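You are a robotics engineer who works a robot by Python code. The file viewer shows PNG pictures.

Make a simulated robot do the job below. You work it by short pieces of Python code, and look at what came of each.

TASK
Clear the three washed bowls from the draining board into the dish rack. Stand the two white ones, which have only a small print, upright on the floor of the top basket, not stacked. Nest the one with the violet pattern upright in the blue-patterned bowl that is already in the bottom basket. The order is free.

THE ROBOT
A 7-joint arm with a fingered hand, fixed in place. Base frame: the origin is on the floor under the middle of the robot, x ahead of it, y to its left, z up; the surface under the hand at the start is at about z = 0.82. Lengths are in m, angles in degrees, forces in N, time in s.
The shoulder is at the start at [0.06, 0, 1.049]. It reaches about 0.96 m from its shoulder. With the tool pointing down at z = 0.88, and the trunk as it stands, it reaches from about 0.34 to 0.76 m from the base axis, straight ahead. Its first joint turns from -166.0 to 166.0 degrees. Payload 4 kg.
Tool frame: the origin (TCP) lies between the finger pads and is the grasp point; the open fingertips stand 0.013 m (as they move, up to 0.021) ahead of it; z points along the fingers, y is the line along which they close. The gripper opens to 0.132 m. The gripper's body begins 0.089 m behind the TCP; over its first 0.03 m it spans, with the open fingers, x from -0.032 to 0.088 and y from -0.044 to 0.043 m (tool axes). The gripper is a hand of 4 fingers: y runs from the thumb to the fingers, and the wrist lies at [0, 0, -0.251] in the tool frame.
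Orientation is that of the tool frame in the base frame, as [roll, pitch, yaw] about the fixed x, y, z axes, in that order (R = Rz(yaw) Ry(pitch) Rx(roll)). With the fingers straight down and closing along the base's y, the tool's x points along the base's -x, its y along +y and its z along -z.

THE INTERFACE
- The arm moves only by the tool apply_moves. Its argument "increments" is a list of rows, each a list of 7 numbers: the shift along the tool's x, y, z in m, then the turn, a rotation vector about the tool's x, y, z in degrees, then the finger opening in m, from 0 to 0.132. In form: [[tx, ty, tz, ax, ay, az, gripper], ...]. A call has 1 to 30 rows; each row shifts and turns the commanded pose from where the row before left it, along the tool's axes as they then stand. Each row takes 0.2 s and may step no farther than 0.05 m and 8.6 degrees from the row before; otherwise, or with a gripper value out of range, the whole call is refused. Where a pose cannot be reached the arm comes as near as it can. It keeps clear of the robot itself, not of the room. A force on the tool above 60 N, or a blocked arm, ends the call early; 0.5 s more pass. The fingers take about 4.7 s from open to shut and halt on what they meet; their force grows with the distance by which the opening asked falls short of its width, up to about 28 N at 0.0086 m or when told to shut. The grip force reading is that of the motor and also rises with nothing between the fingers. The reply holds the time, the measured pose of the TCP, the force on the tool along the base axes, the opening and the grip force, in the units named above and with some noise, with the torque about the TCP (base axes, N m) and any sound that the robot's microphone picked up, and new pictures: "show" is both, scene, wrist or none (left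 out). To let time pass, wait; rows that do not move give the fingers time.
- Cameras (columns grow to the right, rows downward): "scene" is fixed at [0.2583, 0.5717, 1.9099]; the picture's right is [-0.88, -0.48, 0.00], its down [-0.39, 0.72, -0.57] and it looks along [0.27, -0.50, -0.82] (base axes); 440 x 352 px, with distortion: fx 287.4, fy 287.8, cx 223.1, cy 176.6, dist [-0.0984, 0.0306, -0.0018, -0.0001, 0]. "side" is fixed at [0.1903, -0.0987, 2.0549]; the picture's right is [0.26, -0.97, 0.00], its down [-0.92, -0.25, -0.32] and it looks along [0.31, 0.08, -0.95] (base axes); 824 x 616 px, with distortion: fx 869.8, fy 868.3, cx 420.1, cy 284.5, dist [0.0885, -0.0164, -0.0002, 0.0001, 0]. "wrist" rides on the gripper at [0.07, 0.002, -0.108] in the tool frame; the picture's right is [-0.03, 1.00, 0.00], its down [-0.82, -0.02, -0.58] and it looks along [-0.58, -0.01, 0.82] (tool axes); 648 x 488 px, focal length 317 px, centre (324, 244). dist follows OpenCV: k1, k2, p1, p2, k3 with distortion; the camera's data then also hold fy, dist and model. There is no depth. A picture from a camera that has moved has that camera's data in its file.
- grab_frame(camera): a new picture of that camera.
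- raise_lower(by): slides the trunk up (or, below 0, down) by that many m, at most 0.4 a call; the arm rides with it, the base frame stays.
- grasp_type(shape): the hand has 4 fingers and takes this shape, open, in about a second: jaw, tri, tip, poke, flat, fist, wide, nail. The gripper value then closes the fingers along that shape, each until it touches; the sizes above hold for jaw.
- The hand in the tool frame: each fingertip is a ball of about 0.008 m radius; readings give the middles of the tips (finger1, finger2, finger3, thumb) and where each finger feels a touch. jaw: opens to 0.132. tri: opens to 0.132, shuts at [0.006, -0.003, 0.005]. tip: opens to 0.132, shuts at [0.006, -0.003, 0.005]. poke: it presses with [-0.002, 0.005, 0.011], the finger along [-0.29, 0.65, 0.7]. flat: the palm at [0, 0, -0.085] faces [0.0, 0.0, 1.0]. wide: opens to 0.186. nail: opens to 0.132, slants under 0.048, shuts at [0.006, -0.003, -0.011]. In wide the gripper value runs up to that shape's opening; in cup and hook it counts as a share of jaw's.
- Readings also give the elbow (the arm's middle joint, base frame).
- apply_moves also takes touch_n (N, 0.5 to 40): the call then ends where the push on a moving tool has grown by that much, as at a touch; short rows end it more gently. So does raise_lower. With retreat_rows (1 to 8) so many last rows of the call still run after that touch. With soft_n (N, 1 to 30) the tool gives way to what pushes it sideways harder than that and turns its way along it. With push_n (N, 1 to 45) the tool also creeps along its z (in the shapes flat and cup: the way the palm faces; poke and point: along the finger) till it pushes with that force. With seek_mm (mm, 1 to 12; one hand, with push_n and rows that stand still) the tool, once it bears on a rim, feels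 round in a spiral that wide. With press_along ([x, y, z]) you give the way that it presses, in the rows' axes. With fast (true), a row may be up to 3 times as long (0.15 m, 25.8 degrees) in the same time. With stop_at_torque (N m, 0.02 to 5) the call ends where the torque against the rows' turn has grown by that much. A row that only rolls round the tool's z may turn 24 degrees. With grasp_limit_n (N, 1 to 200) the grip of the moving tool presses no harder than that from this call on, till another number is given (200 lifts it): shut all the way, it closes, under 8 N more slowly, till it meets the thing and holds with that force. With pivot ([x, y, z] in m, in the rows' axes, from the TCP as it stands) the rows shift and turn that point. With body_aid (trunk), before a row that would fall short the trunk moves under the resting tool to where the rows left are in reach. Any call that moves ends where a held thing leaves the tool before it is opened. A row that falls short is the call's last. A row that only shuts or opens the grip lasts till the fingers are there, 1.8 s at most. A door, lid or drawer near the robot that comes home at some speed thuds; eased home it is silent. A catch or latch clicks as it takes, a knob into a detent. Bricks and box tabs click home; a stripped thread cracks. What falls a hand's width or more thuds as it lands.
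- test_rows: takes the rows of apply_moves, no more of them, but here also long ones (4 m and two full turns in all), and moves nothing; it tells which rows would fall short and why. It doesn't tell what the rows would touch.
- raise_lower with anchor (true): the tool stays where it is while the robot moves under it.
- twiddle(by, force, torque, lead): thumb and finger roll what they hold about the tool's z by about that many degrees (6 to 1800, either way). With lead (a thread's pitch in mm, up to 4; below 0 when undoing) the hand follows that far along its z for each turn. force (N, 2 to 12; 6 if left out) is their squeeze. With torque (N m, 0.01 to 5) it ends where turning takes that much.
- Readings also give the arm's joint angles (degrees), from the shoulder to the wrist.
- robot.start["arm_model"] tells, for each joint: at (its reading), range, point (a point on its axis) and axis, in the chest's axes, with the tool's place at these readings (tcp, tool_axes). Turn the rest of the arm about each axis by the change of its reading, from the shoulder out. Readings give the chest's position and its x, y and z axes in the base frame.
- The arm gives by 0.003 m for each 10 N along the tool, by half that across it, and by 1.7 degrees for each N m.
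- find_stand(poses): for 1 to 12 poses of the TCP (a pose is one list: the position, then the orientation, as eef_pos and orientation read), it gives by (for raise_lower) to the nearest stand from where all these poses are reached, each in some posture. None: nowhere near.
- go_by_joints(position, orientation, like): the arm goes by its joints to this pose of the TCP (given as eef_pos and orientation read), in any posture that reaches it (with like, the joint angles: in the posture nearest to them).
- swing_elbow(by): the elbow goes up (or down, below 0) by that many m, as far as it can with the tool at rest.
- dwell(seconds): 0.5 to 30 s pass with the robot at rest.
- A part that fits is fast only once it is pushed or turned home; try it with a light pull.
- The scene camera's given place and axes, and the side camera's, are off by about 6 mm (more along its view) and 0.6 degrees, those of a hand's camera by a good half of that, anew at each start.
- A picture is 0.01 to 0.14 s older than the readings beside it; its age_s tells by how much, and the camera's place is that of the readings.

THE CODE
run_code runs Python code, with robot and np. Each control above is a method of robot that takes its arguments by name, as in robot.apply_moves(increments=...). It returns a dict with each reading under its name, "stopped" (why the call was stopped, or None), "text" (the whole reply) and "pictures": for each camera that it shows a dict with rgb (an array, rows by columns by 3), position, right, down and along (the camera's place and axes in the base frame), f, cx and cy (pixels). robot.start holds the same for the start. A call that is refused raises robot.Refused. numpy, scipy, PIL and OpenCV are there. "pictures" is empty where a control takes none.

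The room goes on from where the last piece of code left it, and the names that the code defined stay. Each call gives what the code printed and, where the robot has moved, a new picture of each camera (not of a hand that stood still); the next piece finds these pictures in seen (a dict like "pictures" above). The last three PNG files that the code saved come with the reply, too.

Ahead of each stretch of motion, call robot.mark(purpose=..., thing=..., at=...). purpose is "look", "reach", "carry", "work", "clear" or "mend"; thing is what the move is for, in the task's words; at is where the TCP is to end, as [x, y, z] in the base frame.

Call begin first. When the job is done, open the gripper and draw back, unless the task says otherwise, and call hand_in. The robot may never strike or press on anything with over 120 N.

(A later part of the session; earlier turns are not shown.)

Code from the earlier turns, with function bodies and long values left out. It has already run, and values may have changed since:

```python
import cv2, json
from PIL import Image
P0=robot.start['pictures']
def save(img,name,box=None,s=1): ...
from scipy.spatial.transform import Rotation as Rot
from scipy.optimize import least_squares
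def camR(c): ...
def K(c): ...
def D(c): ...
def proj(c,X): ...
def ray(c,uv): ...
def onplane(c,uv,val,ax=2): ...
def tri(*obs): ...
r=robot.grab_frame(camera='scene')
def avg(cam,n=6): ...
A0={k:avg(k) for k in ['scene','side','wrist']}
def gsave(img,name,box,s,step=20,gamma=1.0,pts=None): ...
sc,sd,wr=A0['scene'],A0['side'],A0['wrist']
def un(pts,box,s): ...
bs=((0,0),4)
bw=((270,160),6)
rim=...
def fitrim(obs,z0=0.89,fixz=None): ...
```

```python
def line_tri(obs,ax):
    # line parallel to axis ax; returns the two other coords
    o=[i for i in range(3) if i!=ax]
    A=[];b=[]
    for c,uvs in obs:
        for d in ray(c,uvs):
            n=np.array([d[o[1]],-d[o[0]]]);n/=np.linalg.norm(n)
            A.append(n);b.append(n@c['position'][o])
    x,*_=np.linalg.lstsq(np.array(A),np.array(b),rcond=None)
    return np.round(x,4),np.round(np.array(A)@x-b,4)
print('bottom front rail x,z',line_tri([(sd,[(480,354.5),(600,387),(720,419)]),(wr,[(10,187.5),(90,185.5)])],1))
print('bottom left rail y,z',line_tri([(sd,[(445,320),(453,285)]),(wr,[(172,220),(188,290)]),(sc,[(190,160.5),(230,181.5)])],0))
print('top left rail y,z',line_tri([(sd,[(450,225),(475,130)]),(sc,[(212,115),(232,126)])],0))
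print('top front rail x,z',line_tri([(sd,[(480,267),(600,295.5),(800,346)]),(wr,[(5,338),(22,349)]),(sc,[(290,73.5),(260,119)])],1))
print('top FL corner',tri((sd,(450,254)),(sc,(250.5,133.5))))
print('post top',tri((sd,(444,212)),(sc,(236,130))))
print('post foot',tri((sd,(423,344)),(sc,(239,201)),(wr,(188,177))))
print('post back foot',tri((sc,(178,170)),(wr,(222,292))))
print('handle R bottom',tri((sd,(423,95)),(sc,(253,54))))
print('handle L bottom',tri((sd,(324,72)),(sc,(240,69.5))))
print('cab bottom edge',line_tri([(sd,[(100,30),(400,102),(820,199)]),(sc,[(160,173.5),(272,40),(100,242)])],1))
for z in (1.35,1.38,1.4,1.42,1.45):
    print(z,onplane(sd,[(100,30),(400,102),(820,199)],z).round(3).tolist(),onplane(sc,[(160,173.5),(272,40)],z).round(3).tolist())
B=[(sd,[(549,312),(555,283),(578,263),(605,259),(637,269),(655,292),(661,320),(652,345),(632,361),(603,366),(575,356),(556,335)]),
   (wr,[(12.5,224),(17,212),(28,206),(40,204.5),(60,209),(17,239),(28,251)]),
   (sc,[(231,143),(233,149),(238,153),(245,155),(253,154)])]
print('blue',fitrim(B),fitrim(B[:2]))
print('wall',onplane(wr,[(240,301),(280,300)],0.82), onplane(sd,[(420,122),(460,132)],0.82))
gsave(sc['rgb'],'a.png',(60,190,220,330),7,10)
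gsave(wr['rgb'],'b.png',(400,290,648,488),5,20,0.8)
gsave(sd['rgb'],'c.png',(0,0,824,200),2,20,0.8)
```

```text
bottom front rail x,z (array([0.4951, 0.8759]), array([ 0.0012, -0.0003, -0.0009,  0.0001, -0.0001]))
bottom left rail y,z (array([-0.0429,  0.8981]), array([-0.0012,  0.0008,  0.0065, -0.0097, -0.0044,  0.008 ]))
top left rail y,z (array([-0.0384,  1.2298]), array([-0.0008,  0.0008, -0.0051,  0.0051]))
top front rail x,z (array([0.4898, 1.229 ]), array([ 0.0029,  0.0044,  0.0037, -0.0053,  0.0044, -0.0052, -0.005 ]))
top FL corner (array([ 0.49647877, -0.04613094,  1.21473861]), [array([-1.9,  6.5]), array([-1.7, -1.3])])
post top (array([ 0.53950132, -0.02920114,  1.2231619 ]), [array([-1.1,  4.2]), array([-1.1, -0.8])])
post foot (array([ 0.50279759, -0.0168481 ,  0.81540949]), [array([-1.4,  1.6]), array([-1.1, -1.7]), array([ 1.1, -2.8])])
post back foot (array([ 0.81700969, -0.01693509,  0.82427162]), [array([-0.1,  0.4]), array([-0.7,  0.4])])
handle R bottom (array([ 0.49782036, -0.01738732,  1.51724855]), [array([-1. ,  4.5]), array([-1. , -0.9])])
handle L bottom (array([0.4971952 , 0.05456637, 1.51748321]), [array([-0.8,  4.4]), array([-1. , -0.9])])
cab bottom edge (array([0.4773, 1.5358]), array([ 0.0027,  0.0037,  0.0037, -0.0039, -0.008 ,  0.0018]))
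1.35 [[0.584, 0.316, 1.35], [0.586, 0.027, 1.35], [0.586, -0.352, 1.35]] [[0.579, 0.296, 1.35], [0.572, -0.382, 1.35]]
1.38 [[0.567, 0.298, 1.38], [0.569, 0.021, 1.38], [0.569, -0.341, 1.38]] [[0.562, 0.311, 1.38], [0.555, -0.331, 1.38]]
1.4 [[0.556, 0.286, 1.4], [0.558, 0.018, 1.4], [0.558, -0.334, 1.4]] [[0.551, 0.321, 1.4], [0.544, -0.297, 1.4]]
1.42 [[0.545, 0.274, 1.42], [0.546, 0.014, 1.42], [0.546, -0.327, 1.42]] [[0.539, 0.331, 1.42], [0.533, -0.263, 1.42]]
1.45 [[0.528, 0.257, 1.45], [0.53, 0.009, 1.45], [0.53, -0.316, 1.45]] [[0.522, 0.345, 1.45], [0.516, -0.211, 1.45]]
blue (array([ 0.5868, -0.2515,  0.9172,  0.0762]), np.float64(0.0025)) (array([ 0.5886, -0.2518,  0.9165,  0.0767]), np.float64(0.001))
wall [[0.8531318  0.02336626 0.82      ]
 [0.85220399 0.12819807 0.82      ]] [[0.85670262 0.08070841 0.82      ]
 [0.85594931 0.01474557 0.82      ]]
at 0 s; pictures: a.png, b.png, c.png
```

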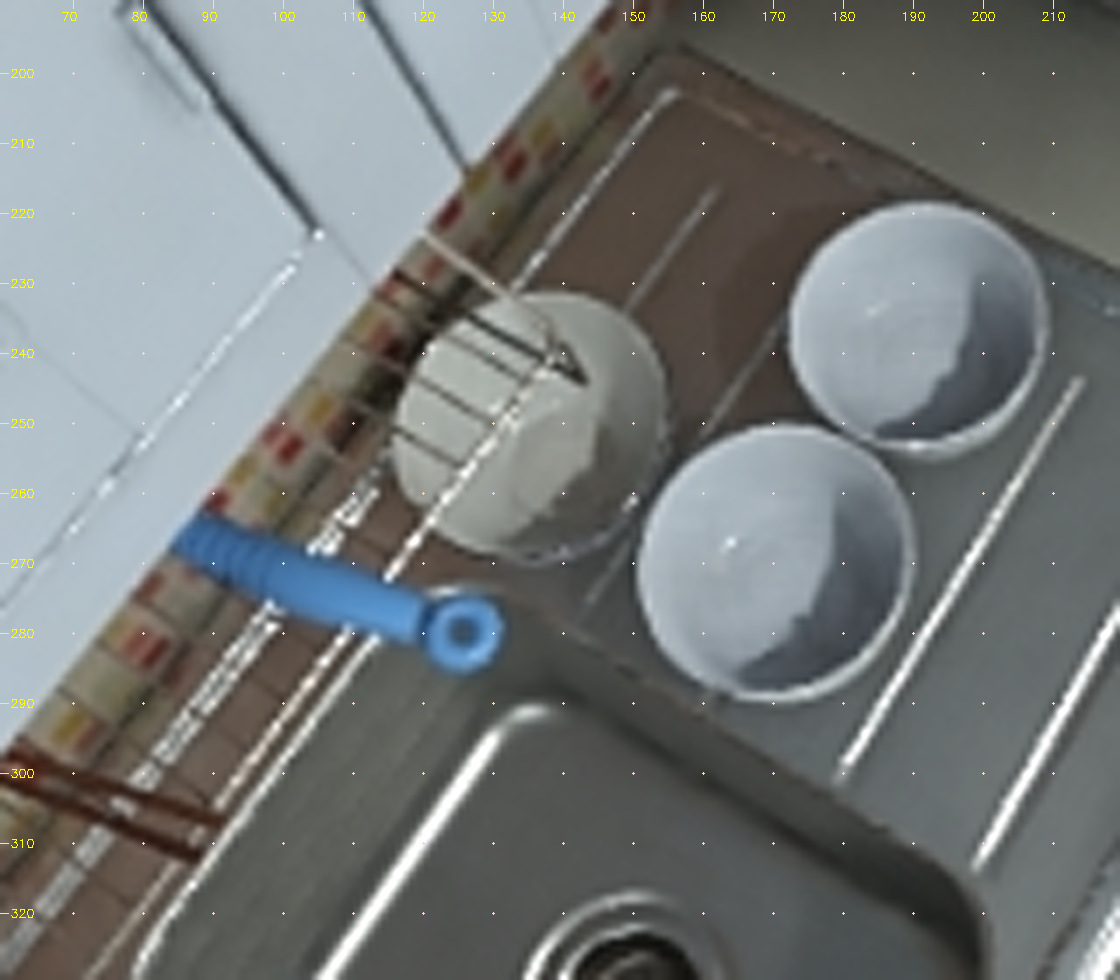

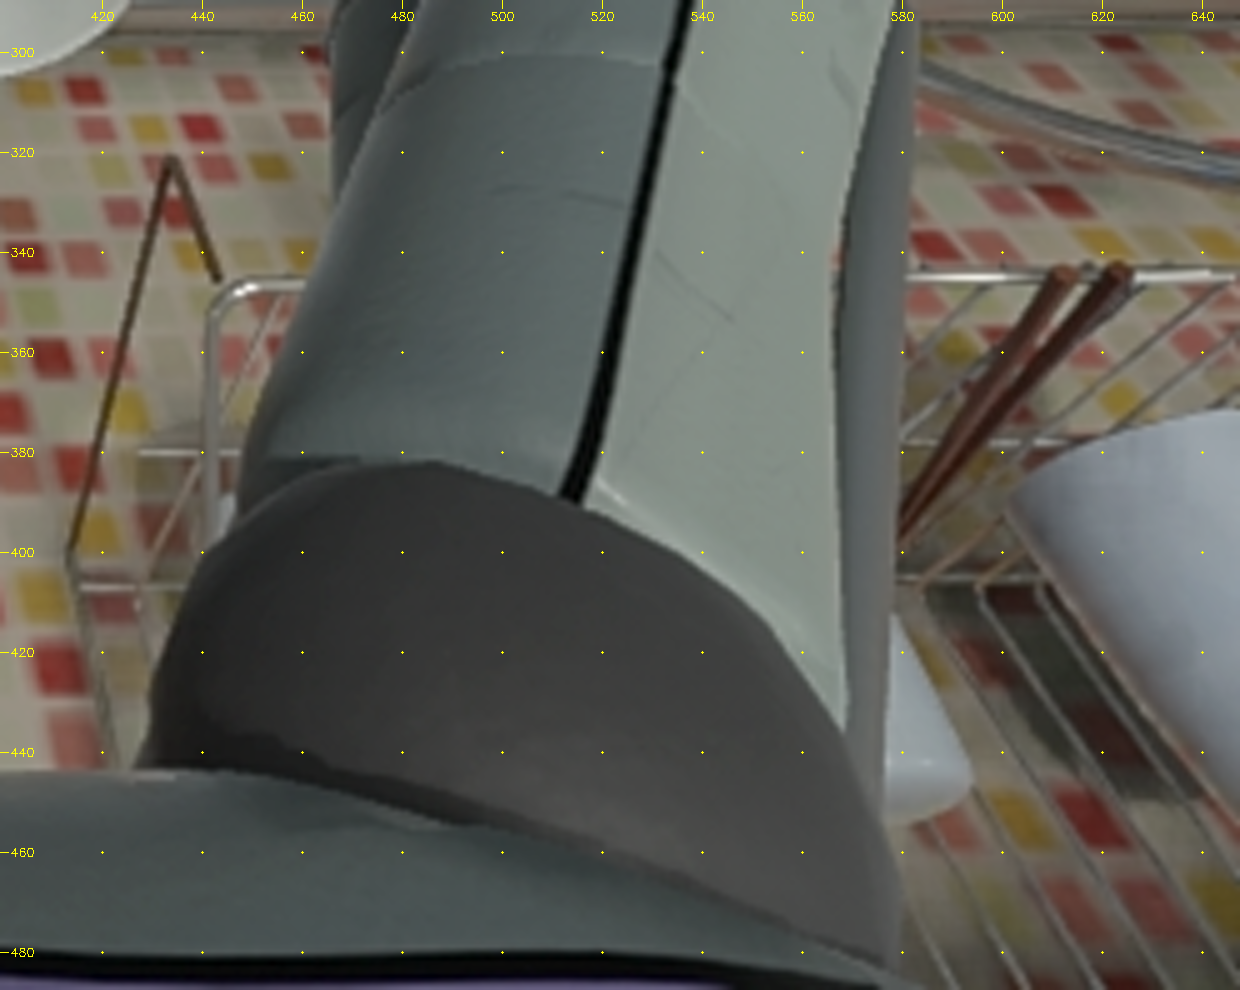

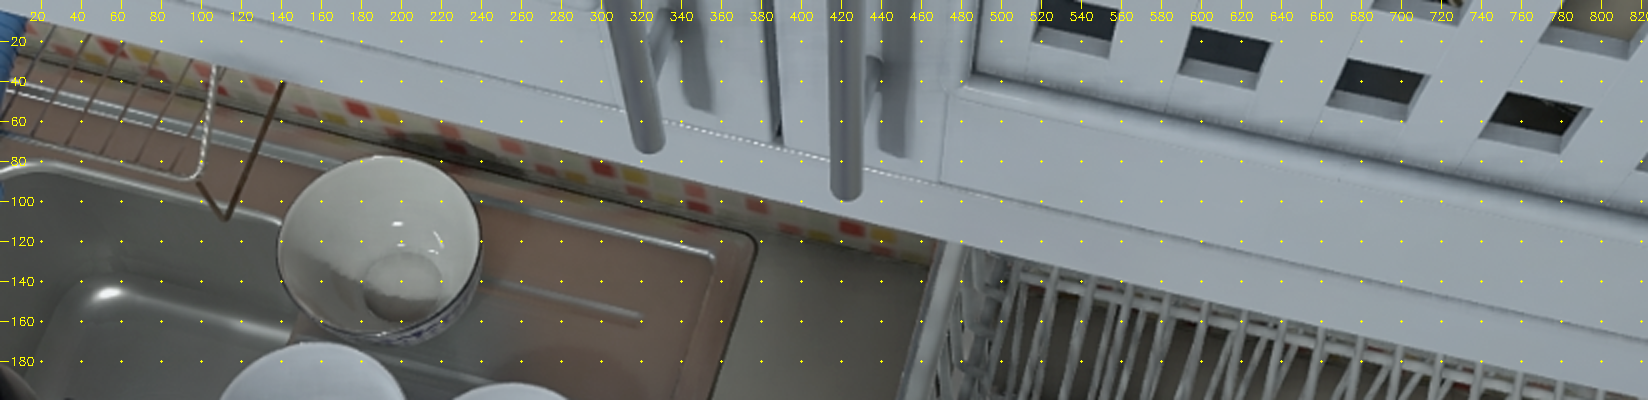

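```python
def pose(r): return np.array(r['eef_pos']),Rot.from_euler('xyz',r['orientation'],degrees=True).as_matrix()
p0,R0=pose(robot.start)
tips=np.array(robot.start['fingertips'])
pts=[p0+R0@t for t in tips]+[p0+R0@np.array([0,0,z]) for z in np.arange(0,-0.26,-0.05)]+[wr['position']]
gsave(sc['rgb'],'a.png',(220,110,330,260),8,10,0.7,proj(sc,pts))
gsave(sd['rgb'],'b.png',(0,170,220,400),5,10,0.6,proj(sd,pts))
gsave(wr['rgb'],'c.png',(0,140,648,488),2,20,0.7,proj(wr,pts[:4]))
X,e=tri((sd,(45,215)),(sc,(247,178)));print(R0.T@(X-p0),e)
X,e=tri((sd,(33,199)),(sc,(244.5,171.5)));print(R0.T@(X-p0),e)
```

```text
[-0.04684247 -0.00119775 -0.11775632] [array([-0.5,  1.4]), array([-0.5, -0.3])]
[-0.05188699  0.00083357 -0.13875064] [array([ 0. , -0.2]), array([0.1, 0. ])]
at 0 s; pictures: a.png, b.png, c.png
```

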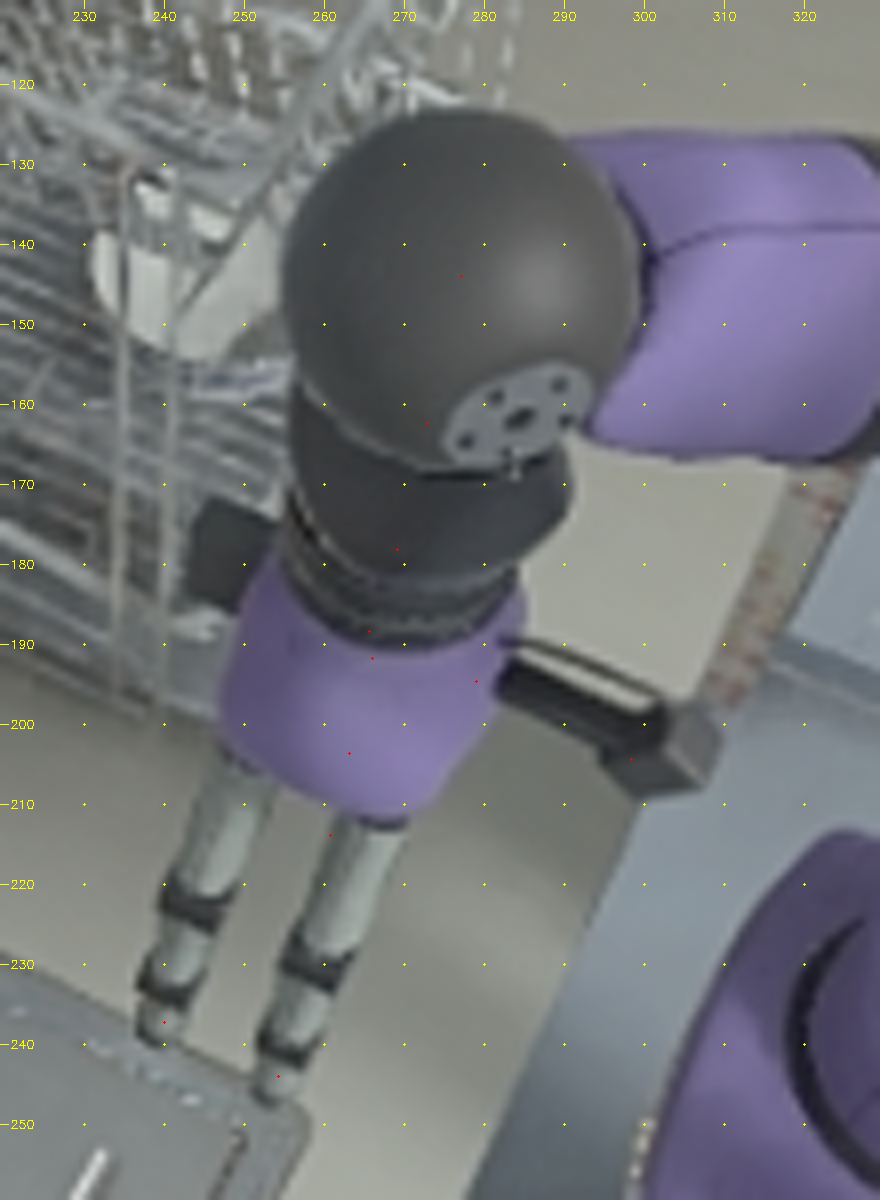

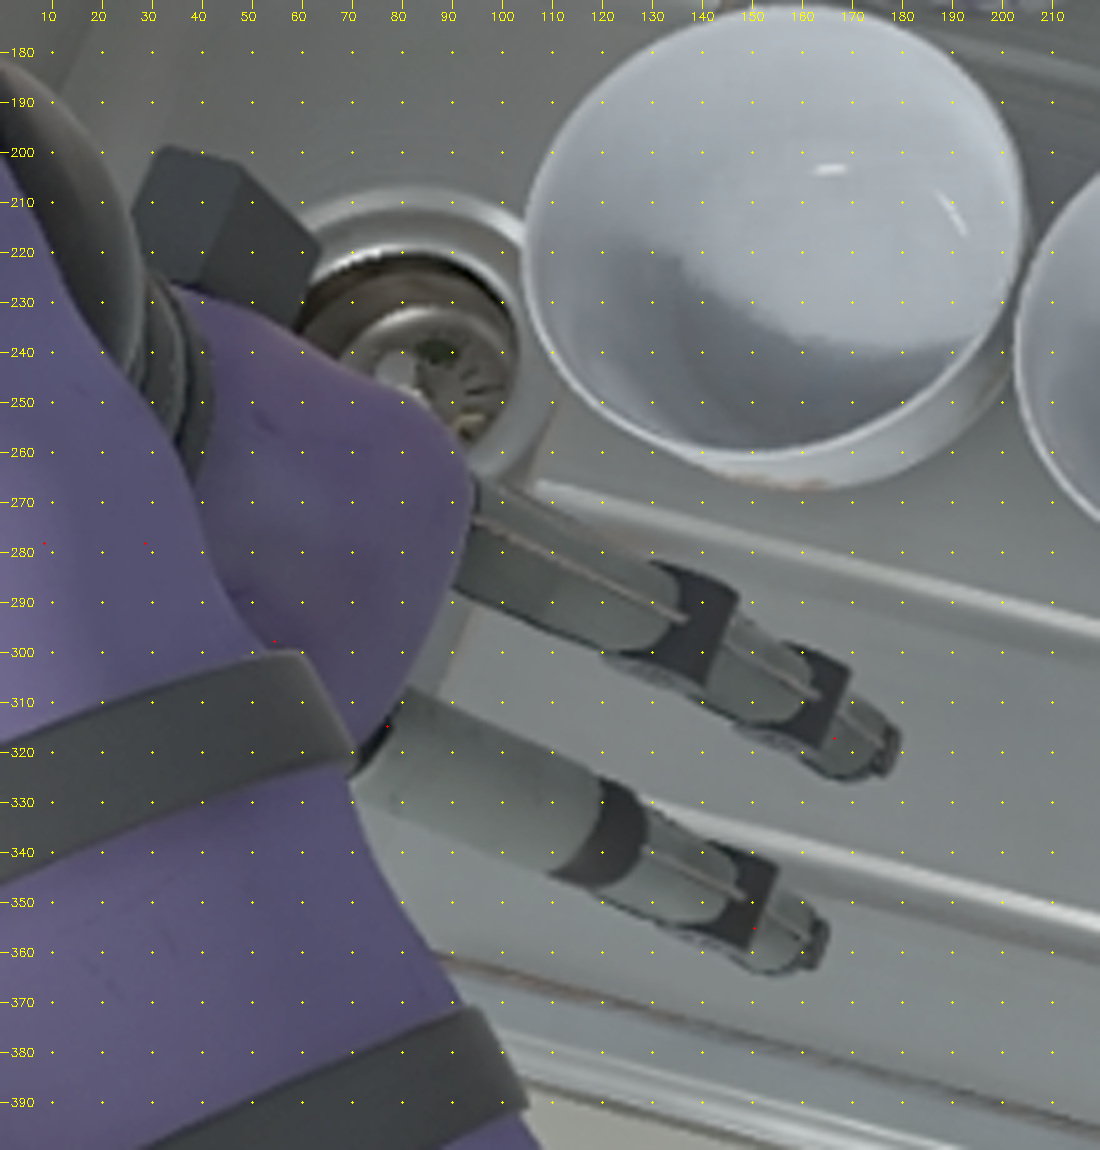

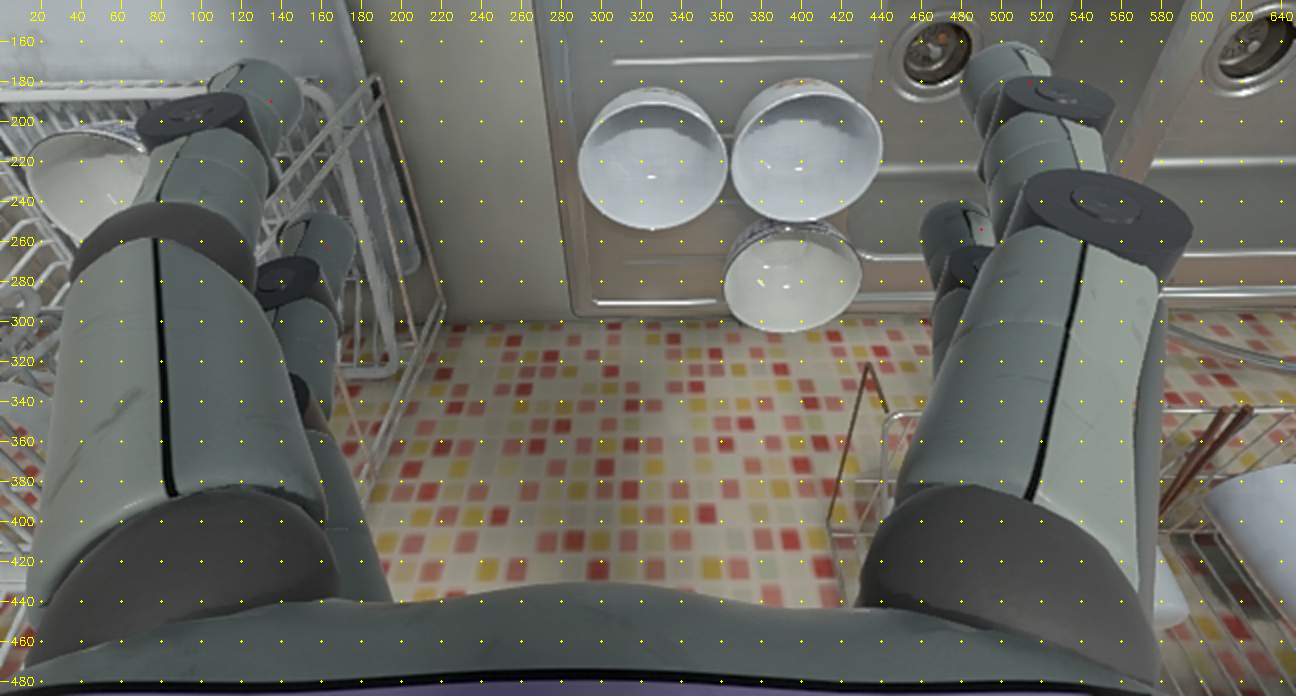

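```python
def adj(c,x):
    c2=dict(c); M=camR(c)@Rot.from_rotvec(x[3:6]).as_matrix().T
    c2['right'],c2['down'],c2['along']=M; c2['position']=c['position']+x[:3]; return c2
known=[(p0+R0@np.array([0.018,0.074,0.005]),{'sc':(254.3,244.2),'wr':(503,182)}),
       (p0+R0@np.array([-0.018,0.074,0.005]),{'sc':(239.6,237),'wr':(477,257)}),
       (p0+R0@np.array([-0.018,-0.074,0.005]),{'sd':(169.5,317.5),'wr':(159,263)}),
       (p0+R0@np.array([0.018,-0.074,0.005]),{'sd':(154.5,355.5),'wr':(127,190)}),
       (p0+R0@np.array([0,0,-0.251]),{'sc':(277.3,145.3)})]
ties=[{'sd':(277,429),'wr':(261,75),'sc':(258,249)},
 {'sd':(112,109),'wr':(433.5,321),'sc':(143,244)},
 {'sd':(423,344),'sc':(239,201),'wr':(188,177)},
 {'sc':(178,170),'wr':(222,292)},
 {'sd':(423,95),'sc':(253,54)},{'sd':(324,72),'sc':(240,69.5)},{'sd':(444,212),'sc':(236,130)},
 {'sd':(98.5,90.5),'wr':(443,345),'sc':(139.5,238.5)}]
rim['B']=B
name={id(sc):'sc',id(sd):'sd',id(wr):'wr'}
def mk(x): return {'sc':adj(sc,x[0:6]),'sd':adj(sd,x[6:12]),'wr':adj(wr,x[12:18])}
def res(x):
    C=mk(x); r=[]
    for i,s in enumerate([1,1,.55]):
        r+=list(x[6*i:6*i+3]/(0.005*s))+list(x[6*i+3:6*i+6]/np.radians(0.45*s))
    for X,o in known:
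        for k,uv in o.items(): r+=list((proj(C[k],X)[0]-uv)/{'sc':0.8,'sd':2,'wr':4}[k])
    for o in ties:
        X,_=tri(*[(C[k],uv) for k,uv in o.items()])
        for k,uv in o.items(): r+=list((proj(C[k],X)[0]-uv)/{'sc':0.8,'sd':1.5,'wr':1}[k])
    for i,(k,o) in enumerate(rim.items()):
        p=x[18+4*i:22+4*i]
        for c,uv in o:
            r+=list((np.linalg.norm(onplane(C[name[id(c)]],uv,p[2])[:,:2]-p[:2],axis=1)-p[3])/(0.003 if c is sc else 0.0015))
    return np.array(r)
x0=np.r_[np.zeros(18),np.concatenate([fitrim(o)[0] for o in rim.values()])]
s=least_squares(res,x0,x_scale=0.01); xb=s.x
print(np.round(xb[:18].reshape(3,6)*[1000,1000,1000,57.3,57.3,57.3],2),s.cost)
print(xb[18:].reshape(-1,4).round(4))
C=mk(xb); SC,SD,WR=C['sc'],C['sd'],C['wr']
for o in ties: print(tri(*[(C[k],uv) for k,uv in o.items()]))
print('bottom front rail x,z',line_tri([(SD,[(480,354.5),(600,387),(720,419)]),(WR,[(10,187.5),(90,185.5)])],1))
print('top front rail x,z',line_tri([(SD,[(480,267),(600,295.5),(800,346)]),(WR,[(5,338),(22,349)]),(SC,[(290,73.5),(260,119)])],1))
print('top FL corner',tri((SD,(450,254)),(SC,(250.5,133.5))))
for z in (1.22,): print(onplane(SD,[(480,267),(600,295.5),(800,346),(450,225),(475,130)],z).round(3),onplane(SC,[(290,73.5),(260,119),(293,67),(262,53),(212,115)],z).round(3))
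print('cab bottom edge',line_tri([(SD,[(100,30),(400,102),(820,199)]),(SC,[(160,173.5),(272,40),(100,246.5)])],1))
# finger joints in tool frame
wt=dict(WR); wt['position']=R0.T@(WR['position']-p0)
for k in ('right','down','along'): wt[k]=R0.T@WR[k]
print(onplane(wt,[(529,186),(551,241),(500,445),(95,195),(95,445)],0.028,0).round(4))
print('brush',onplane(SC,[(126,280)],1.25),onplane(SC,[(126,280)],1.15), tri((SD,(3,12)),(SC,(90,266))))
```

```text
[[-1.93  1.28  5.    0.01  0.01  0.4 ]
 [ 1.14  1.71 -2.35  0.19  0.24 -0.13]
 [-0.95  3.68  1.75 -0.13  0.22 -0.  ]] 24.5297232898806
[[ 0.571   0.2557  0.9017  0.0706]
 [ 0.5661  0.3999  0.8996  0.0704]
 [ 0.7225  0.4044  0.8951  0.0753]
 [ 0.5816 -0.2456  0.9224  0.0755]]
(array([0.32830543, 0.1531637 , 0.82377365]), [array([ 0.1, -0.7]), array([-0.5,  0.7]), array([0.4, 0.4])])
(array([0.62041915, 0.41168047, 1.0974883 ]), [array([0.4, 0.5]), array([0.2, 0.4]), array([-0. ,  0.1])])
(array([ 0.50009735, -0.01292034,  0.81970145]), [array([-0.4, -0.3]), array([-0.2, -1.1]), array([ 1.4, -1.9])])
(array([ 0.83021378, -0.02288082,  0.80728704]), [array([-0.1,  0.5]), array([-0.8,  0.4])])
(array([ 0.49733319, -0.01519257,  1.51983842]), [array([ 0.1, -0.3]), array([0.1, 0.1])])
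(array([0.49677376, 0.05627751, 1.51981655]), [array([-0. ,  0.1]), array([-0., -0.])])
(array([ 0.53843326, -0.02602829,  1.22619754]), [array([-0.2,  0.7]), array([-0.2, -0.1])])
(array([0.61994852, 0.41219489, 1.14045129]), [array([0.7, 0.5]), array([0.1, 0.7]), array([-0. ,  0.3])])
bottom front rail x,z (array([0.4854, 0.8932]), array([ 0.0017, -0.0003, -0.0014,  0.0002, -0.0002]))
top front rail x,z (array([0.4896, 1.2289]), array([-0.0003,  0.0008, -0.0006, -0.005 ,  0.0048,  0.0011, -0.0007]))
top FL corner (array([ 0.49538432, -0.04285887,  1.21831471]), [array([-0.9,  3.2]), array([-0.8, -0.6])])
[[ 0.493 -0.076  1.22 ]
 [ 0.494 -0.199  1.22 ]
 [ 0.492 -0.394  1.22 ]
 [ 0.529 -0.035  1.22 ]
 [ 0.642 -0.034  1.22 ]] [[ 0.494 -0.411  1.22 ]
 [ 0.492 -0.117  1.22 ]
 [ 0.499 -0.459  1.22 ]
 [ 0.65  -0.488  1.22 ]
 [ 0.646 -0.054  1.22 ]]
cab bottom edge (array([0.5604, 1.3875]), array([ 0.0004,  0.0008, -0.0006, -0.    , -0.002 ,  0.0013]))
[[ 0.028   0.0673 -0.0196]
 [ 0.028   0.0568 -0.0492]
 [ 0.028   0.0257 -0.0923]
 [ 0.028  -0.0684 -0.0192]
 [ 0.028  -0.025  -0.0919]]
brush [[0.53363926 0.53169434 1.25      ]] [[0.57534037 0.52548515 1.15      ]] (array([0.68079112, 0.54641271, 1.15841173]), [array([ 0. , -0.3]), array([0.1, 0.1])])
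at 0 s; pictures: none, as the robot has not moved
```

```python
def ortho(c,z,xr,yr,res=0.0005,gamma=0.7,name=None):
    xs=np.arange(xr[1],xr[0],-res); ys=np.arange(yr[1],yr[0],-res)
    G=np.stack(np.meshgrid(xs,ys,indexing='ij'),-1).reshape(-1,2)
    uv=proj(c,np.c_[G,np.full(len(G),z)]).reshape(len(xs),len(ys),2).astype(np.float32)
    im=cv2.remap(c['rgb'],uv[...,0],uv[...,1],cv2.INTER_CUBIC)
    im=(255*(im/255.)**gamma).astype(np.uint8).copy()
    for x in np.arange(np.ceil(xr[0]/.05)*.05,xr[1],.05):
        Y=int((xr[1]-x)/res); cv2.putText(im,'%.2f'%x,(0,Y+4),0,0.45,(255,255,0),1)
        for y in np.arange(np.ceil(yr[0]/.05)*.05,yr[1],.05):
            X=int((yr[1]-y)/res); cv2.circle(im,(X,Y),2,(255,255,0),-1); cv2.putText(im,'%.2f'%y,(X-18,14),0,0.45,(255,255,0),1)
    if name: Image.fromarray(im).save(name)
    return im
ortho(SD,1.21,(0.40,0.70),(-0.48,0.02),name='a.png')
ortho(SD,1.14,(0.40,0.70),(-0.48,0.02),name='b.png')
ortho(SC,1.14,(0.40,0.80),(-0.65,0.02),name='c.png')
from scipy.ndimage import map_coordinates
def period(c,z,x,yr):
    ys=np.arange(yr[0],yr[1],0.0005); uv=proj(c,np.c_[np.full(len(ys),x),ys,np.full(len(ys),z)])
    v=map_coordinates(c['rgb'].mean(2),[uv[:,1],uv[:,0]],order=1); v-=v.mean()
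    Ts=np.arange(0.016,0.028,0.00002); a=[abs(np.sum(v*np.hanning(len(v))*np.exp(2j*np.pi*ys/T))) for T in Ts]
    return round(Ts[np.argmax(a)],5)
for x in (0.475,0.48,0.485): print(x,period(SD,1.21,x,(-0.41,-0.07)))
for x in (0.56,0.58,0.61,0.63,0.65): print(x,period(SD,1.14,x,(-0.43,-0.07)))
```

```text
0.475 0.0209
0.48 0.02362
0.485 0.02148
0.56 0.02676
0.58 0.0243
0.61 0.02024
0.63 0.016
0.65 0.0223
at 0 s; pictures: a.png, b.png, c.png
```

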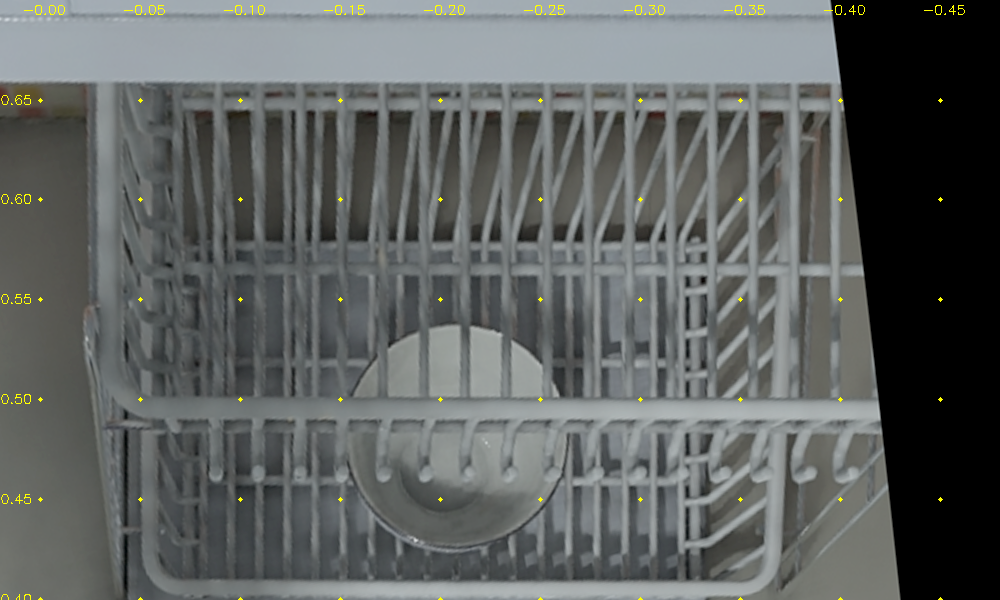

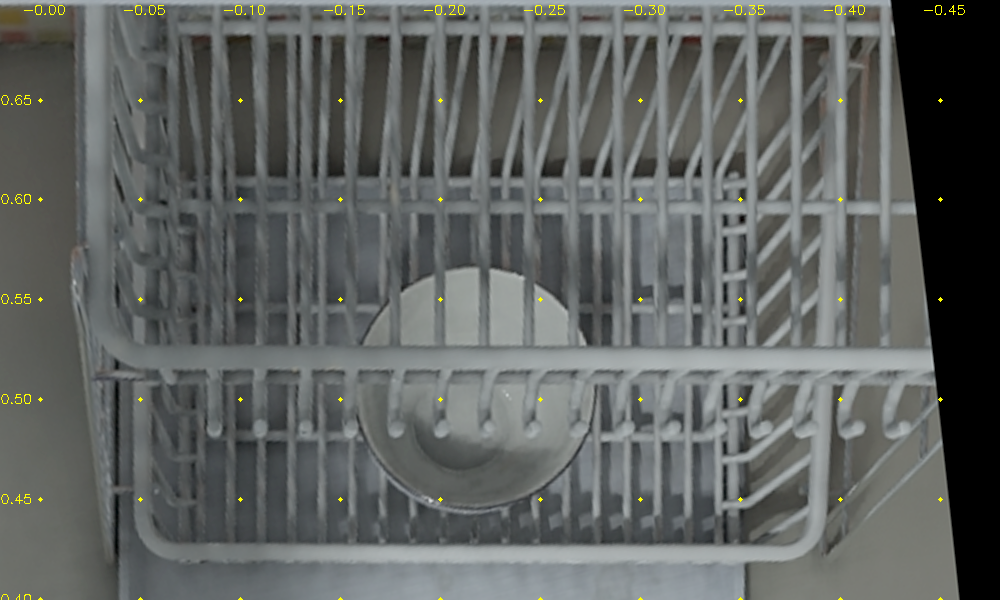

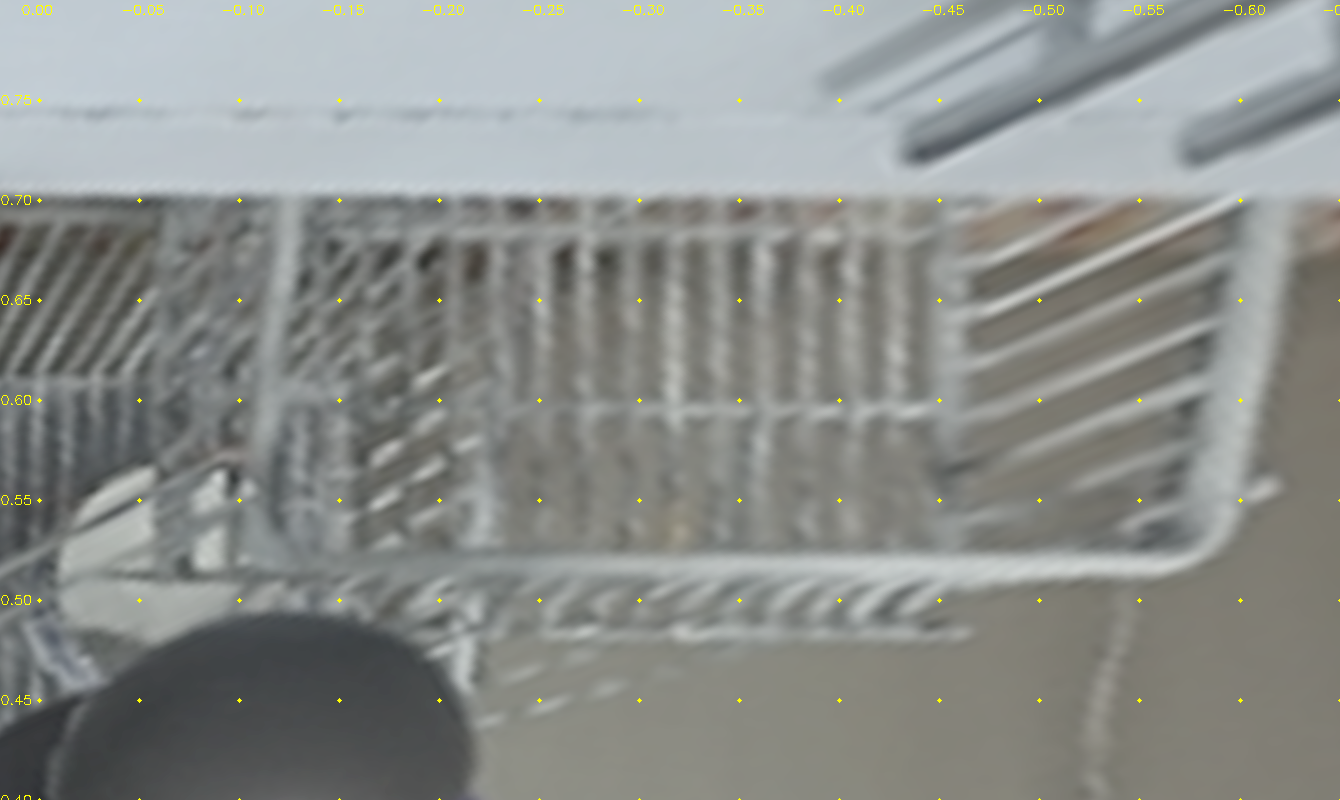

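```python
BW={k:xb[18+4*i:22+4*i] for i,k in enumerate(rim)}
sil={'W1':[(SD,un([(960,1141),(1020,1154),(1080,1146),(1140,1110),(1185,1055),(1205,1000)],*bs)),(WR,un([(160,245),(200,197),(260,158),(335,141),(410,153),(470,190),(520,250),(548,305)],*bw))],
'W2':[(SD,un([(560,1058),(640,1071),(720,1054),(780,1005),(810,960),(824,880)],*bs)),(WR,un([(580,300),(600,235),(650,168),(720,125),(790,113),(860,127),(920,163)],*bw))],
'V':[(SD,un([(700,678),(780,692),(850,677),(910,635),(950,575),(965,520)],*bs)),(WR,un([(556,680),(575,615),(620,568),(680,537),(860,548),(910,585)],*bw))]}
for k,o in sil.items():
    b=BW[k]
    for c,uv in o:
        rr=[x for x in rim[k] if C[name[id(x[0])]] is c][0]
        f=fitrim([(c,rr[1])],fixz=b[2])[0]
        print(k,f,[round(float(np.linalg.norm(onplane(c,uv,b[2]-d)[:,:2]-f[:2],axis=1).min())*1000,1) for d in np.arange(0,0.08,0.01)])
print('hooks',line_tri([(SD,[(565,323),(586,328)]),(WR,[(3,281),(12,285)])],1))
print('shelf',onplane(WR,[(413.5,400),(433.5,321),(442,380),(442,400),(421,443)],0.412,1).round(3),onplane(SD,[(141,41),(107,33)],0.412,1).round(3))
print('shelf front',line_tri([(SD,[(20,70),(85,86)]),(WR,[(455,347),(600,345)])],1))
def Rg(psi,beta,theta=0):
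    # tool y points to the bowl's middle (azimuth psi); fingers lean in by beta
    ps=np.radians(psi);b=np.radians(beta)
    u=np.array([np.cos(ps),np.sin(ps),0]);z=np.array([0,0,1.])
    zt=u*np.sin(b)-z*np.cos(b); yt=u*np.cos(b)+z*np.sin(b); xt=np.cross(yt,zt)
    return np.c_[xt,yt,zt]@Rot.from_euler('y',theta,degrees=True).as_matrix()
def eul(R): return Rot.from_matrix(R).as_euler('xyz',degrees=True).tolist()
PS=[([0.51,0.235,0.88],Rg(20,10)),([0.51,0.365,0.88],Rg(30,10)),([0.66,0.37,0.88],Rg(30,20)),([0.545,-0.335,1.2],Rg(0,12)),([0.48,-0.335,1.32],Rg(0,12)),([0.52,-0.335,1.27],Rg(0,12)),([0.545,-0.165,1.2],Rg(0,12)),([0.42,-0.1,1.32],Rg(0,12)),([0.51,-0.25,0.93],Rg(0,25)),([0.36,-0.1,1.0],Rg(0,25))]
for p,R in PS: print(p,robot.find_stand(poses=[list(p)+eul(R)])['text'])
print(robot.find_stand(poses=[list(p)+eul(R) for p,R in PS]))
```

```text
W1 [0.571  0.2555 0.9017 0.0703] [72.5, 70.0, 67.7, 65.5, 63.2, 60.3, 56.6, 53.0]
W1 [0.5712 0.2559 0.9017 0.071 ] [70.7, 69.7, 68.5, 66.7, 64.7, 61.6, 57.6, 53.1]
W2 [0.566  0.3999 0.8996 0.0705] [72.9, 69.9, 67.1, 64.7, 62.5, 58.9, 54.4, 49.9]
W2 [0.566  0.4    0.8996 0.0703] [72.6, 69.6, 67.0, 64.8, 63.0, 61.0, 57.0, 52.6]
V [0.7226 0.4044 0.8951 0.0753] [77.8, 74.7, 71.6, 68.1, 63.8, 58.8, 53.3, 47.7]
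V [0.7225 0.4043 0.8951 0.0754] [78.1, 74.5, 71.7, 68.6, 63.6, 56.1, 48.6, 41.2]
hooks (array([0.4752, 1.1621]), array([-0.0001,  0.0002, -0.0022,  0.0022]))
shelf [[0.837 0.412 1.097]
 [0.622 0.412 1.096]
 [0.664 0.412 1.163]
 [0.688 0.412 1.178]
 [0.854 0.412 1.163]] [[0.721 0.412 1.097]
 [0.678 0.412 1.174]]
shelf front (array([0.6209, 1.1421]), array([-0.0001,  0.0001, -0.0001,  0.0001]))
[0.51, 0.235, 0.88] by: 0.0
[0.51, 0.365, 0.88] by: 0.0
[0.66, 0.37, 0.88] by: 0.0
[0.545, -0.335, 1.2] by: None
[0.48, -0.335, 1.32] by: None
[0.52, -0.335, 1.27] by: None
[0.545, -0.165, 1.2] by: 0.0
[0.42, -0.1, 1.32] by: 0.0
[0.51, -0.25, 0.93] by: 0.0
[0.36, -0.1, 1.0] by: 0.0
{'stopped': None, 'text': 'by: None', 'by': None, 'pictures': {}}
at 0 s; pictures: scene, wrist, side
```

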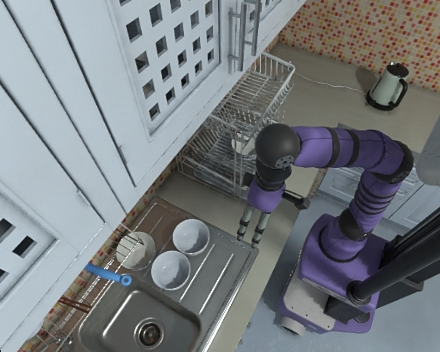

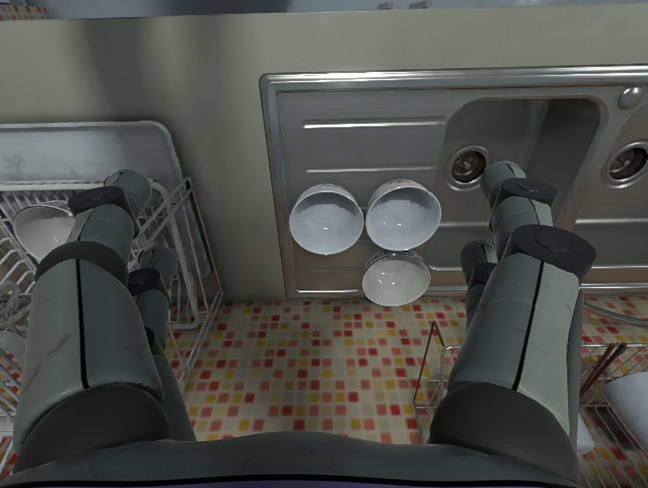

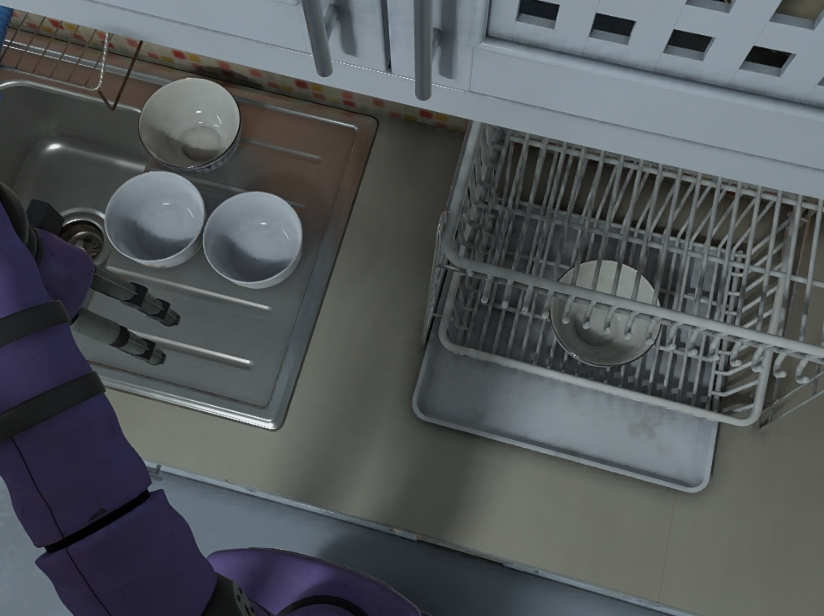

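```python
AM=robot.start['arm_model']
def fk(q,h=1.0485):
    T=np.eye(4);pts=[]
    for i in range(7):
        pt=np.array(AM['point'][i]);ax=np.array(AM['axis'][i]);ax=ax/np.linalg.norm(ax)
        pts.append(T[:3,:3]@pt+T[:3,3]+[0,0,h])
        Ri=Rot.from_rotvec(ax*np.radians(q[i]-AM['at'][i])).as_matrix()
        Ti=np.eye(4);Ti[:3,:3]=Ri;Ti[:3,3]=pt-Ri@pt;T=T@Ti
    return T[:3,:3]@np.array(AM['tcp'])+T[:3,3]+[0,0,h],T[:3,:3]@np.array(AM['tool_axes']).T,np.array(pts)
def ik(p,R,h=1.0485,q0=None):
    w=np.array(p)-0.251*R[:,2]
    if q0 is None: q0=[-np.degrees(np.arctan2(w[1],w[0]-0.06)),30,0,60,0,80,0]
    def f(q):
        a,b,_=fk(q,h); return np.r_[(a-p)*1000,np.degrees(Rot.from_matrix(b.T@R).as_rotvec()),0.02*q[2]]
    rg=np.array(AM['range']); s=least_squares(f,q0,bounds=(rg[:,0],rg[:,1])); return s.x.round(0),round(float(np.linalg.norm(s.fun[:6])),1)
def rel(pa,Ra,pb,Rb,g): return [float(v) for v in np.r_[Ra.T@(np.array(pb)-pa),np.degrees(Rot.from_matrix(Ra.T@Rb).as_rotvec()),g]]
for p,R in PS: print(p,ik(p,R),ik(p,R,1.14))
seq=[(p0,R0),PS[0],PS[7],PS[4],PS[5],PS[3]]
print(robot.test_rows(increments=[rel(np.array(a[0]),a[1],b[0],b[1],0.05) for a,b in zip(seq,seq[1:])])['text'])
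```

```text
[0.51, 0.235, 0.88] (array([-28.,  30.,   0., 108.,  -3.,  32.,  10.]), 0.0) (array([-28.,  41.,   0., 110.,  -4.,  20.,  12.]), 0.0)
[0.51, 0.365, 0.88] (array([-40.,  39.,   0.,  92.,  -3.,  40.,  12.]), 0.0) (array([-40.,  48.,   0.,  93.,  -3.,  29.,  13.]), 0.0)
[0.66, 0.37, 0.88] (array([-32.,  52.,   0.,  68.,  -1.,  40.,   3.]), 0.0) (array([-32.,  60.,   0.,  69.,  -1.,  31.,   3.]), 0.0)
[0.545, -0.335, 1.2] (array([ 38.,  33.,   0.,  45.,   7.,  93., -37.]), 0.0) (array([ 38.,  30.,   0.,  67.,   8.,  75., -39.]), 0.0)
[0.48, -0.335, 1.32] (array([ 44.,  35.,   8.,  17.,   3., 115., -36.]), 3.8) (array([ 42.,  23.,   0.,  56.,   8.,  92., -41.]), 0.0)
[0.52, -0.335, 1.27] (array([ 39.,  42.,   0.,  13.,   8., 115., -35.]), 0.2) (array([ 39.,  27.,   0.,  58.,   8.,  85., -39.]), 0.0)
[0.545, -0.165, 1.2] (array([ 21.,  15.,   0.,  72.,   4.,  81., -21.]), 0.0) (array([ 21.,  15.,  -0.,  88.,   5.,  65., -22.]), 0.0)
[0.42, -0.1, 1.32] (array([ 18.,  -2.,   0.,  72.,   4.,  98., -17.]), 0.0) (array([ 18.,  -6.,   0.,  94.,   4.,  81., -18.]), 0.0)
[0.51, -0.25, 0.93] (array([ 36.,  22.,   0., 115.,  35.,  26., -65.]), 0.0) (array([ 36.,  33.,  -0., 118.,  61.,  16., -94.]), 0.0)
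[0.36, -0.1, 1.0] (array([ 27., -14.,   0., 145.,  24.,  29., -46.]), 0.0) (array([ 20.,   3.,  -8., 147.,  36.,  20., -61.]), 8.5)
would fall short: row 3, 4 (row 3: joint 6 at its end (1 is at the shoulder); short by 0.034 m and 0.0 degrees; another posture of the arm reaches the last pose; with body_aid the robot looks for a place from which the rows are in reach)
fingertips at the last pose, as now bent (base frame): [[0.618, -0.317, 1.211], [0.618, -0.353, 1.211], [0.473, -0.353, 1.18], [0.473, -0.317, 1.18]]
at 0 s; pictures: scene, wrist, side
```

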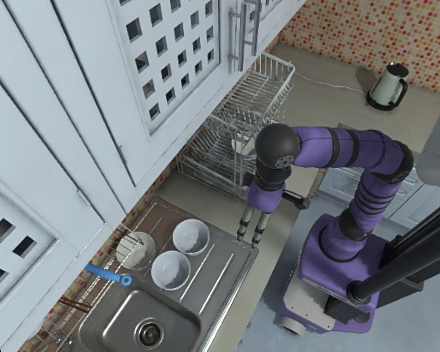

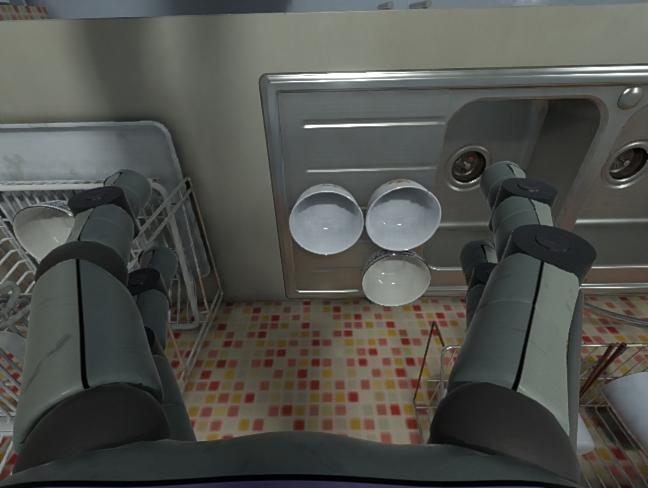

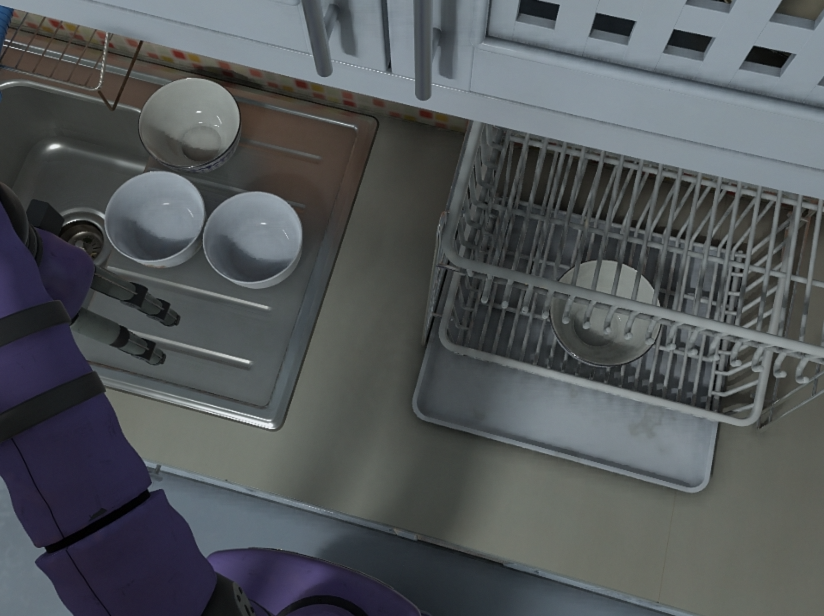

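```python
for p,R in [([0.545,-0.31,1.2],Rg(0,14)),([0.545,-0.31,1.2],Rg(-15,14)),([0.545,-0.25,1.2],Rg(0,14)),([0.48,-0.31,1.31],Rg(-10,14)),([0.48,-0.25,1.31],Rg(-10,14)),([0.42,-0.1,1.42],Rg(0,12)),([0.42,-0.1,1.47],Rg(0,12)),([0.545,0.335,1.2],Rg(0,12))]:
    print(p,robot.find_stand(poses=[list(p)+eul(R)])['text'],ik(p,R),ik(p,R,1.11))
def tst(seq,start=None):
    seq=[start or (p0,R0)]+list(seq)
    print(robot.test_rows(increments=[rel(np.array(a[0]),a[1],b[0],b[1],0.05) for a,b in zip(seq,seq[1:])])['text'])
tst([PS[0],PS[7],([0.47,-0.27,1.315],Rg(-10,14)),([0.52,-0.31,1.27],Rg(-10,14)),([0.545,-0.315,1.2],Rg(-10,14))])
```

```text
[0.545, -0.31, 1.2] by: 0.0 (array([ 36.,  27.,   0.,  54.,   8.,  87., -36.]), 0.0) (array([ 36.,  26.,   0.,  68.,   8.,  75., -38.]), 0.0)
[0.545, -0.31, 1.2] by: 0.0 (array([ 35.,  26.,   0.,  57.,   5.,  84., -20.]), 0.0) (array([ 35.,  24.,   0.,  70.,   5.,  72., -21.]), 0.0)
[0.545, -0.25, 1.2] by: 0.0 (array([ 30.,  21.,   0.,  65.,   7.,  82., -31.]), 0.0) (array([ 30.,  20.,   0.,  77.,   7.,  71., -32.]), 0.0)
[0.48, -0.31, 1.31] by: None (array([ 40.,  26.,  -0.,  36.,   7., 106., -27.]), 0.0) (array([ 40.,  18.,   0.,  60.,   7.,  90., -29.]), 0.0)
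[0.48, -0.25, 1.31] by: 0.0 (array([ 34.,  17.,   0.,  51.,   6., 100., -22.]), 0.0) (array([ 34.,  12.,   0.,  69.,   6.,  86., -23.]), 0.0)
[0.42, -0.1, 1.42] by: None (array([ 31.,   7.,  17.,  42.,   1., 115., -14.]), 5.2) (array([ 18.,   2.,   0.,  60.,   4., 106., -17.]), 0.0)
[0.42, -0.1, 1.47] by: None (array([ 31.,   8.,  18.,  31.,   1., 115., -13.]), 15.1) (array([ 29.,   7.,  14.,  44.,   2., 115., -14.]), 3.0)
[0.545, 0.335, 1.2] by: None (array([-38.,  33.,  -0.,  45.,  -7.,  93.,  37.]), 0.0) (array([-38.,  30.,  -0.,  61.,  -7.,  80.,  38.]), 0.0)
every row is in reach
fingertips at the last pose, as now bent (base frame): [[0.619, -0.31, 1.213], [0.613, -0.345, 1.213], [0.472, -0.32, 1.177], [0.478, -0.285, 1.177]]
at 0 s; pictures: scene, wrist, side
```

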